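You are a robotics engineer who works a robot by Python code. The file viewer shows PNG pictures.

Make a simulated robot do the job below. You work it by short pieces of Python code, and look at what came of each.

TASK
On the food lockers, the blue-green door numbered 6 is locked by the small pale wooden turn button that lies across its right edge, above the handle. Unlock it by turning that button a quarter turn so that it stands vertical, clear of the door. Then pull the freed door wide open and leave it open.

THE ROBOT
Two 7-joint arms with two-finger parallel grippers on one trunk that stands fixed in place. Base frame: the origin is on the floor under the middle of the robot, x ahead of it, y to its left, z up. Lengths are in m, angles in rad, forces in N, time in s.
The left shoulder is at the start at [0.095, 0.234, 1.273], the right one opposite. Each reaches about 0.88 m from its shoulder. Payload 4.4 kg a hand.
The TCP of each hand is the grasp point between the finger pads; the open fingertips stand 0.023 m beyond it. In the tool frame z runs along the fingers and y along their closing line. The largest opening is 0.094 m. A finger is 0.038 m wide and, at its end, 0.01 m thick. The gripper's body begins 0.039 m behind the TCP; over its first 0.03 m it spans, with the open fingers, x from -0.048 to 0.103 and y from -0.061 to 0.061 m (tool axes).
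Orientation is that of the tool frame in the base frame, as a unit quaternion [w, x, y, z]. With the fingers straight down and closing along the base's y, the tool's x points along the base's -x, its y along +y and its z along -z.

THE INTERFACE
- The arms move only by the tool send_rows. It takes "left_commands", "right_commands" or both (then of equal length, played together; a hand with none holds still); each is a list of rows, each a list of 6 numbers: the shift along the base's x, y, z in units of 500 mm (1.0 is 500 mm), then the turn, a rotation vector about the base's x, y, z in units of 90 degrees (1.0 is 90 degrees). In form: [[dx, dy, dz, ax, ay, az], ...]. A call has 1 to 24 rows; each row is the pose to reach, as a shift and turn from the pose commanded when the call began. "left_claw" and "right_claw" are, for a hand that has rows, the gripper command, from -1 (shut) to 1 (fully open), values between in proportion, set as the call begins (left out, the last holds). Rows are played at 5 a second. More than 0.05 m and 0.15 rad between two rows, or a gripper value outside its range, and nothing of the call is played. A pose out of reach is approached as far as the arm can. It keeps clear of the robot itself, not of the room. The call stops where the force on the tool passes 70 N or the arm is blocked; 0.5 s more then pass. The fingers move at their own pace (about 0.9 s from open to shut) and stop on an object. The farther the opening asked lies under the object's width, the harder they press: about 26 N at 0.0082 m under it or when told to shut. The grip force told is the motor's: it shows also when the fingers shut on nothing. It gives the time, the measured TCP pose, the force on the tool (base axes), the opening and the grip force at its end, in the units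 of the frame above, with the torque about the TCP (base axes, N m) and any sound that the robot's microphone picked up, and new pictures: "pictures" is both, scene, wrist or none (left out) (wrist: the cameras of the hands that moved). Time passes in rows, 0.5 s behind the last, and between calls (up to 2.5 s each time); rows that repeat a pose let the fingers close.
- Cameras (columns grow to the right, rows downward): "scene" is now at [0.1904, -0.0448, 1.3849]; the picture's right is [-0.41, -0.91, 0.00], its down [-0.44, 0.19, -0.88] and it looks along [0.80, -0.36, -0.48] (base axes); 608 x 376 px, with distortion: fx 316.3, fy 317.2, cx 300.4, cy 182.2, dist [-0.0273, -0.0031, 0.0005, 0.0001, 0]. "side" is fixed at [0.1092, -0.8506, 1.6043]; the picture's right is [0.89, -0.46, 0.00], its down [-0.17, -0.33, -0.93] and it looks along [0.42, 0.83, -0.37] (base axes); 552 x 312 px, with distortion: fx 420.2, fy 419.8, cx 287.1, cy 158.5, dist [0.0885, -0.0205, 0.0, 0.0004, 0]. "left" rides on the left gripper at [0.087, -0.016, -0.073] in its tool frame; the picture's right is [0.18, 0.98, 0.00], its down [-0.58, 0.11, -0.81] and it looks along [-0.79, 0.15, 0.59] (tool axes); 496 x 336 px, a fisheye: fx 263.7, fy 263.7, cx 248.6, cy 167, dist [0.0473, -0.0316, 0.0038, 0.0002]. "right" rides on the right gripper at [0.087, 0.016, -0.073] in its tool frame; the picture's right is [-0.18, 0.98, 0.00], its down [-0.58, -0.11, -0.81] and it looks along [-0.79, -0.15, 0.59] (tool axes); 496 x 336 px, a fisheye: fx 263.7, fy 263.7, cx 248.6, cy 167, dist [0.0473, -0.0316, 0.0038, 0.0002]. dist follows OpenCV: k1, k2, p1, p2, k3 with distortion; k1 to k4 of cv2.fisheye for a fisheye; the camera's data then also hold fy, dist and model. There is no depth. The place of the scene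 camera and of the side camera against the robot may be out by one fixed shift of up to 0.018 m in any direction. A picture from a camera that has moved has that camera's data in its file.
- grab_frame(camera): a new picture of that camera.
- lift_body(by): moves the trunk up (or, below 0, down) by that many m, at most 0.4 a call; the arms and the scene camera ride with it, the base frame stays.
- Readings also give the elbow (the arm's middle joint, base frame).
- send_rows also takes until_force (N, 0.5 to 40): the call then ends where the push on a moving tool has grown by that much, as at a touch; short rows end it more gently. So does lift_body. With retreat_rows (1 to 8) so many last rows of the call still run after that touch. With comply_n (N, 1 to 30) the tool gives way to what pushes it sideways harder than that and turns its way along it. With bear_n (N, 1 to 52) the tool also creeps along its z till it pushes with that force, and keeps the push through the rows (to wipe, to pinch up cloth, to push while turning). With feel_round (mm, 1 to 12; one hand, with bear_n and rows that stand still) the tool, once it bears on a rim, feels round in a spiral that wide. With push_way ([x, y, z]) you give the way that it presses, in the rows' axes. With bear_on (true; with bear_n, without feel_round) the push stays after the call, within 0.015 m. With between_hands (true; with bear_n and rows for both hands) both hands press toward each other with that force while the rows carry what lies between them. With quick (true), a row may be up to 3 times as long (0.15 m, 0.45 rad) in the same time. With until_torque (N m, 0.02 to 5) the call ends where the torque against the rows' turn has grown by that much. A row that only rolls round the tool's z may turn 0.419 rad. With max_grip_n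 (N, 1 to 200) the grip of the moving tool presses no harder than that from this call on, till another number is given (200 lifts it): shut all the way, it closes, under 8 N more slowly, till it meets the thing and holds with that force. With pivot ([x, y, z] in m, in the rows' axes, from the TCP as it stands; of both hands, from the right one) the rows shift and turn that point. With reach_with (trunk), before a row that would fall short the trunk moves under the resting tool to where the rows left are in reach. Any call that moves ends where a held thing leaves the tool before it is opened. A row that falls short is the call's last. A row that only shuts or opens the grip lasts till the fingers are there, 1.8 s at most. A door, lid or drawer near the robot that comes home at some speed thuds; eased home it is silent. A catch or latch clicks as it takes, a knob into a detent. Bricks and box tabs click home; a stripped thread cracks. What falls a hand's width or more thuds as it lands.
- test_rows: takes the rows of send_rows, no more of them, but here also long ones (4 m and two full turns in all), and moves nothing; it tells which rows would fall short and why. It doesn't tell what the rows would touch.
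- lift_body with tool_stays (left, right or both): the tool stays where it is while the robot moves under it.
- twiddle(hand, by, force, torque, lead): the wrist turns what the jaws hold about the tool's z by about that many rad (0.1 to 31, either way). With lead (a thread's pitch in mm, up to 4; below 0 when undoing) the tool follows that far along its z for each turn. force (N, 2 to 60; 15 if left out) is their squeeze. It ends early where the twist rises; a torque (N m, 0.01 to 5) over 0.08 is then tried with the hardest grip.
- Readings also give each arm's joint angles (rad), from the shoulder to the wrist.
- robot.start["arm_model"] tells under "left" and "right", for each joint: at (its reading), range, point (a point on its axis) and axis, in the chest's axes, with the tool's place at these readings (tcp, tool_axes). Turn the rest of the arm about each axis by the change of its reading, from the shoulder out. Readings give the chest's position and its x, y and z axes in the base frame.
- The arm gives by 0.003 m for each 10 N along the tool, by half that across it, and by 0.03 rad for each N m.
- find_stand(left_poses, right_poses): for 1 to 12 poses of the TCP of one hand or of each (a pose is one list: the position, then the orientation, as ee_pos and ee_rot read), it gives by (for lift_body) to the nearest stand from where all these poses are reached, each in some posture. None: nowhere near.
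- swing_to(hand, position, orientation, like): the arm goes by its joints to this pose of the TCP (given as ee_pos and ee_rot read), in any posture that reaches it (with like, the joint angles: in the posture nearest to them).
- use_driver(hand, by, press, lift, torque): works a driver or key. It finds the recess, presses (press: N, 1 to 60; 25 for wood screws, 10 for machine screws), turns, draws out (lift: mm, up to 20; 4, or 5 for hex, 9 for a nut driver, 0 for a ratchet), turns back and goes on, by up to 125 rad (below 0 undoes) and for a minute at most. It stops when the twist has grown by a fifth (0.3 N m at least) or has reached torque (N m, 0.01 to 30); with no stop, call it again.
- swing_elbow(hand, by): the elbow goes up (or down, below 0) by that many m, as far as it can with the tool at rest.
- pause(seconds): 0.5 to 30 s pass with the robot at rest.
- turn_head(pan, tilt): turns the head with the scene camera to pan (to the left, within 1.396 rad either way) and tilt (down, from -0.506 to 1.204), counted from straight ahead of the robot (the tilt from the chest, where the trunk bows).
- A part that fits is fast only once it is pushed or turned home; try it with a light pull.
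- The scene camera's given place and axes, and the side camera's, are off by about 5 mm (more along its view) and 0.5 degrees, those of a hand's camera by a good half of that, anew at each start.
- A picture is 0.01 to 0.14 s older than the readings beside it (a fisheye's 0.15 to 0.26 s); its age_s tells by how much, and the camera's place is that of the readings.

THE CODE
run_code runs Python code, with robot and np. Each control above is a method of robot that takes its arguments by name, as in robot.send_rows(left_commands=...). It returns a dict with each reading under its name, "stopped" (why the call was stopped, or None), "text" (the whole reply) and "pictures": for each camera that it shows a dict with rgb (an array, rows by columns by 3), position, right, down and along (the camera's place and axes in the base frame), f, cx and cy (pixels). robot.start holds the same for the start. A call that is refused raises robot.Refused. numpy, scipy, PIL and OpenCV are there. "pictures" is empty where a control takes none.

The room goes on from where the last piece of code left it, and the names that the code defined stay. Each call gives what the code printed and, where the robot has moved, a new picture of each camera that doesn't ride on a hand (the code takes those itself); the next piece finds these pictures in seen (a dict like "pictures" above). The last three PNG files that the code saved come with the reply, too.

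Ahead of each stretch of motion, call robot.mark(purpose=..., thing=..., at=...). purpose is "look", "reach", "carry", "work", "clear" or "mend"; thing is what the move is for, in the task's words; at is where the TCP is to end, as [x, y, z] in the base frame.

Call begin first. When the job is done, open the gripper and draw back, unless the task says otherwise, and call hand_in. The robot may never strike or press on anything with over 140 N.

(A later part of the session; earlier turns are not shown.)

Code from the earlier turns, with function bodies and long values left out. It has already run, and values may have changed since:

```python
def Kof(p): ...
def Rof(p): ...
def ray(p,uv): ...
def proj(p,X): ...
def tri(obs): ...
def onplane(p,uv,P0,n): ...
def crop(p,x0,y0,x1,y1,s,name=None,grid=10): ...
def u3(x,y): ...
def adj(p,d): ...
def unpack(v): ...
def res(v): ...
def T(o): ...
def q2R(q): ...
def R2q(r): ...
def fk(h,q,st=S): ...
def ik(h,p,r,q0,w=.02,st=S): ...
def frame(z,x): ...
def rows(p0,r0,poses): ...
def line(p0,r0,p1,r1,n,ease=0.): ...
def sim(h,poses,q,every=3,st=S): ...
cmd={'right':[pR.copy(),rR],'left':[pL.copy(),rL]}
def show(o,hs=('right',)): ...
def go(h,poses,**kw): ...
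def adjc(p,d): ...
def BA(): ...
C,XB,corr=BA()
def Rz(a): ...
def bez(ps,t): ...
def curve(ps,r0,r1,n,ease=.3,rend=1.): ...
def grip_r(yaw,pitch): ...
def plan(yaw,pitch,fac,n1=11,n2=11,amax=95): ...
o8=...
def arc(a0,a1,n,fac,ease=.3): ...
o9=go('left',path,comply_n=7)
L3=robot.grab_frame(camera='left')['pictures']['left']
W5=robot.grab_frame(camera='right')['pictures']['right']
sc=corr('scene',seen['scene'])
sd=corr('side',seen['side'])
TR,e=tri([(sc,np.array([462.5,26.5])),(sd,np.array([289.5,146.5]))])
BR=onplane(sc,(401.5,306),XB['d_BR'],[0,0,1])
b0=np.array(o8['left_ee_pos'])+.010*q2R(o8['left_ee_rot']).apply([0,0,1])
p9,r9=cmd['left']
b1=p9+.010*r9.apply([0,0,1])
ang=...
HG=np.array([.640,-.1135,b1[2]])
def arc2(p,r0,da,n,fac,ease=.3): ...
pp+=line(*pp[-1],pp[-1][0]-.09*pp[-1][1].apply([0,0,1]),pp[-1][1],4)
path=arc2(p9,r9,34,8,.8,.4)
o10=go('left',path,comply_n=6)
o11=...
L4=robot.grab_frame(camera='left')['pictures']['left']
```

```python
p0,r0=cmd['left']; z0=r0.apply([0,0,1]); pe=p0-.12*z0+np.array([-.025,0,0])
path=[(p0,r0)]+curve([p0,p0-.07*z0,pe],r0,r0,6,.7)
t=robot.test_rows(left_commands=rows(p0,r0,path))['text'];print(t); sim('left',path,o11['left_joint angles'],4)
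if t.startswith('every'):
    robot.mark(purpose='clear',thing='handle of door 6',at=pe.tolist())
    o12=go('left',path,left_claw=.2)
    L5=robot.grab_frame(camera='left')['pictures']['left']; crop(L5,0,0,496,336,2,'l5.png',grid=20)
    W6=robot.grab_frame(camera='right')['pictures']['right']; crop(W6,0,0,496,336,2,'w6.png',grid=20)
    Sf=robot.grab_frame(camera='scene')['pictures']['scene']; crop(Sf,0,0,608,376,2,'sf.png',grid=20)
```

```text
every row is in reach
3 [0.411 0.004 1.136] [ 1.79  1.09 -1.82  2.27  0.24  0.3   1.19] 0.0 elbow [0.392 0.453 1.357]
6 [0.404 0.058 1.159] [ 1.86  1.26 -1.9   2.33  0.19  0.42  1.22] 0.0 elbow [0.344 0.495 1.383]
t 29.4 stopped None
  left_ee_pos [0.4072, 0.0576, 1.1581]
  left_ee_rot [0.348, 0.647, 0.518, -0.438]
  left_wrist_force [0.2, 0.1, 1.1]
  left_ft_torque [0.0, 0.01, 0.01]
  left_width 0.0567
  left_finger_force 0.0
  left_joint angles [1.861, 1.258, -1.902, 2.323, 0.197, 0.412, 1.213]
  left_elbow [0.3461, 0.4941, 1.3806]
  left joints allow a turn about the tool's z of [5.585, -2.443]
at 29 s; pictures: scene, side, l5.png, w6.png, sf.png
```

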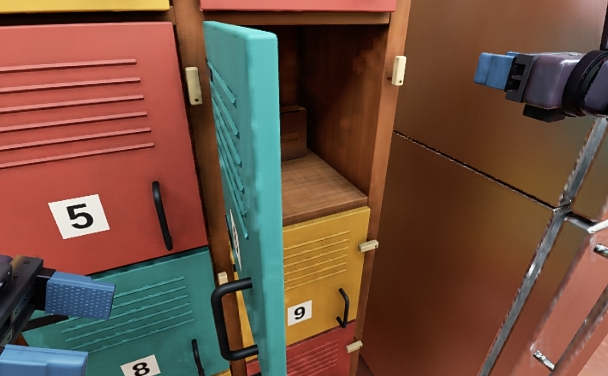

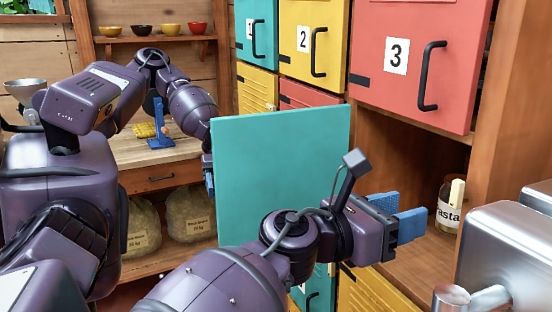

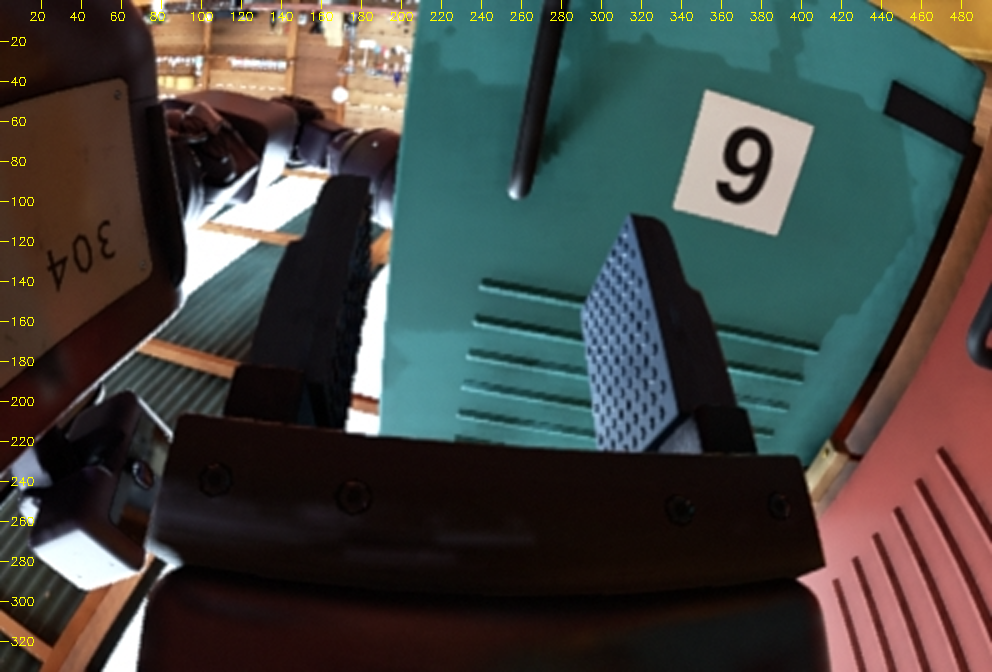

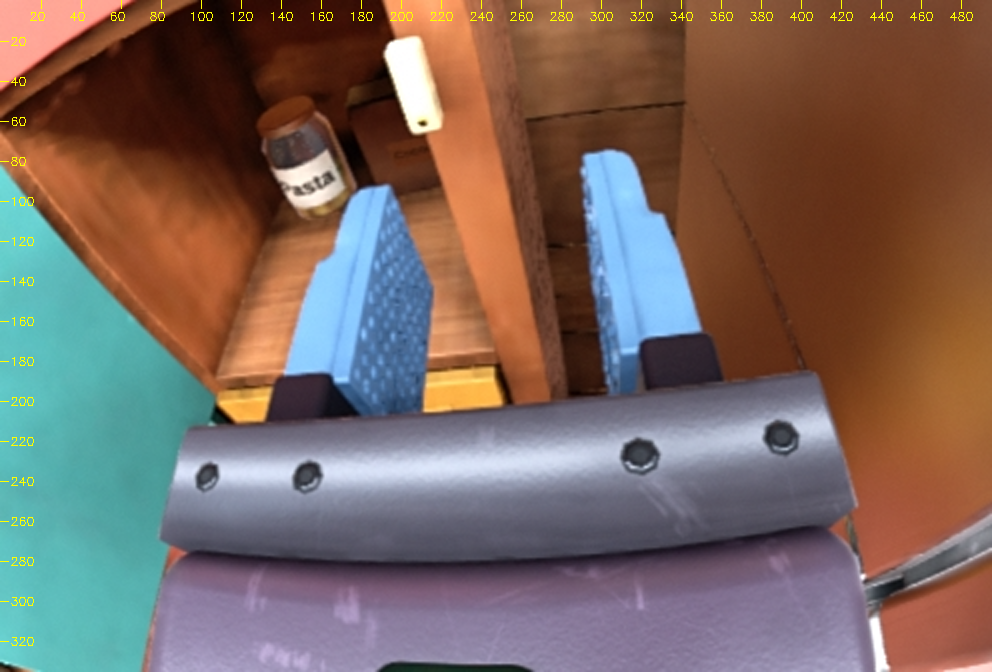

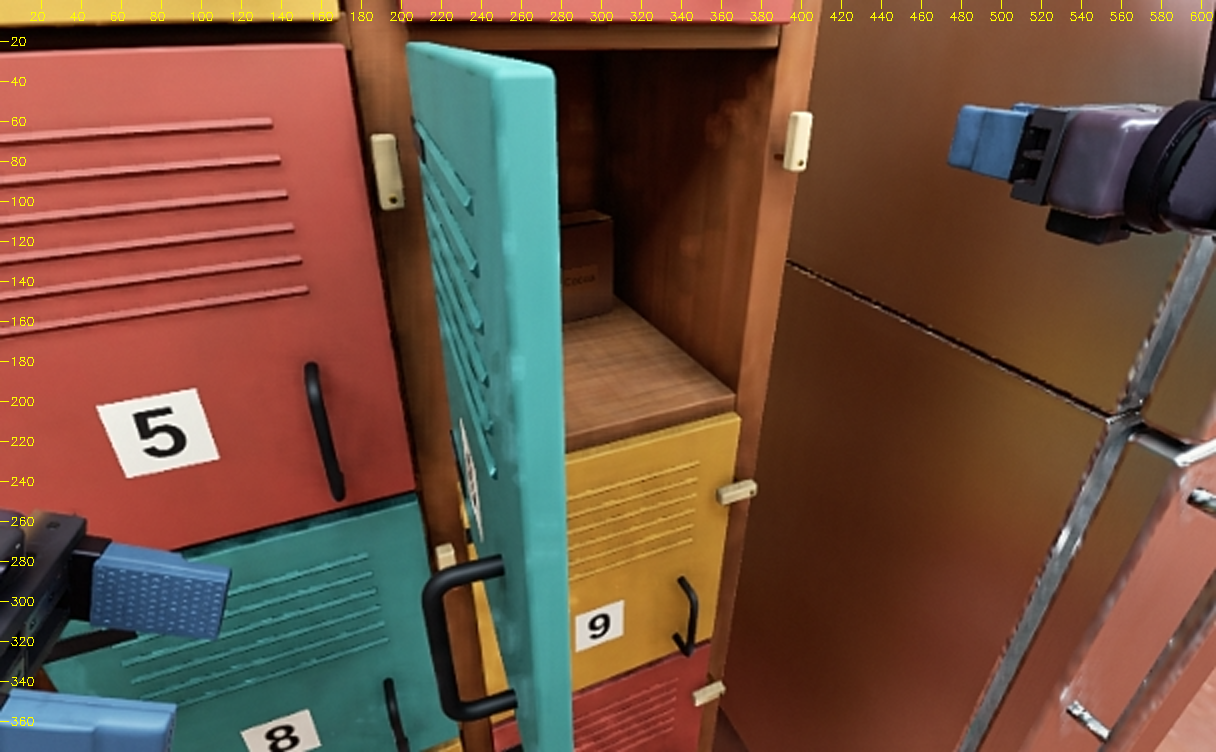

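```python
sc=corr('scene',Sf); sd=corr('side',seen['side']); wr=corr('right',W6)
TR,e=tri([(sc,np.array([247.,35.])),(sd,np.array([210.,118.]))]); H=HG
print(TR,e,'door angle',ang(XB['d_TR'],TR)%360)
a=onplane(wr,(211,61),[.6255,0,0],[1,0,0]); b=onplane(wr,(200.5,21.5),[.6255,0,0],[1,0,0])
print(a,b,'button from vertical',np.degrees(np.arctan2(b[1]-a[1],b[2]-a[2])))
```

```text
[ 0.3378 -0.0872  1.3741] [array([0.4, 1.1]), array([-0. , -0.2])] door angle 95.78706119944718
[ 0.6255 -0.4301  1.2786] [ 0.6255 -0.4319  1.3212] button from vertical -2.4322258786602506
at 29 s; pictures: none, as the robot has not moved
```

Request:
hand_in()

```text
Handed in.
```

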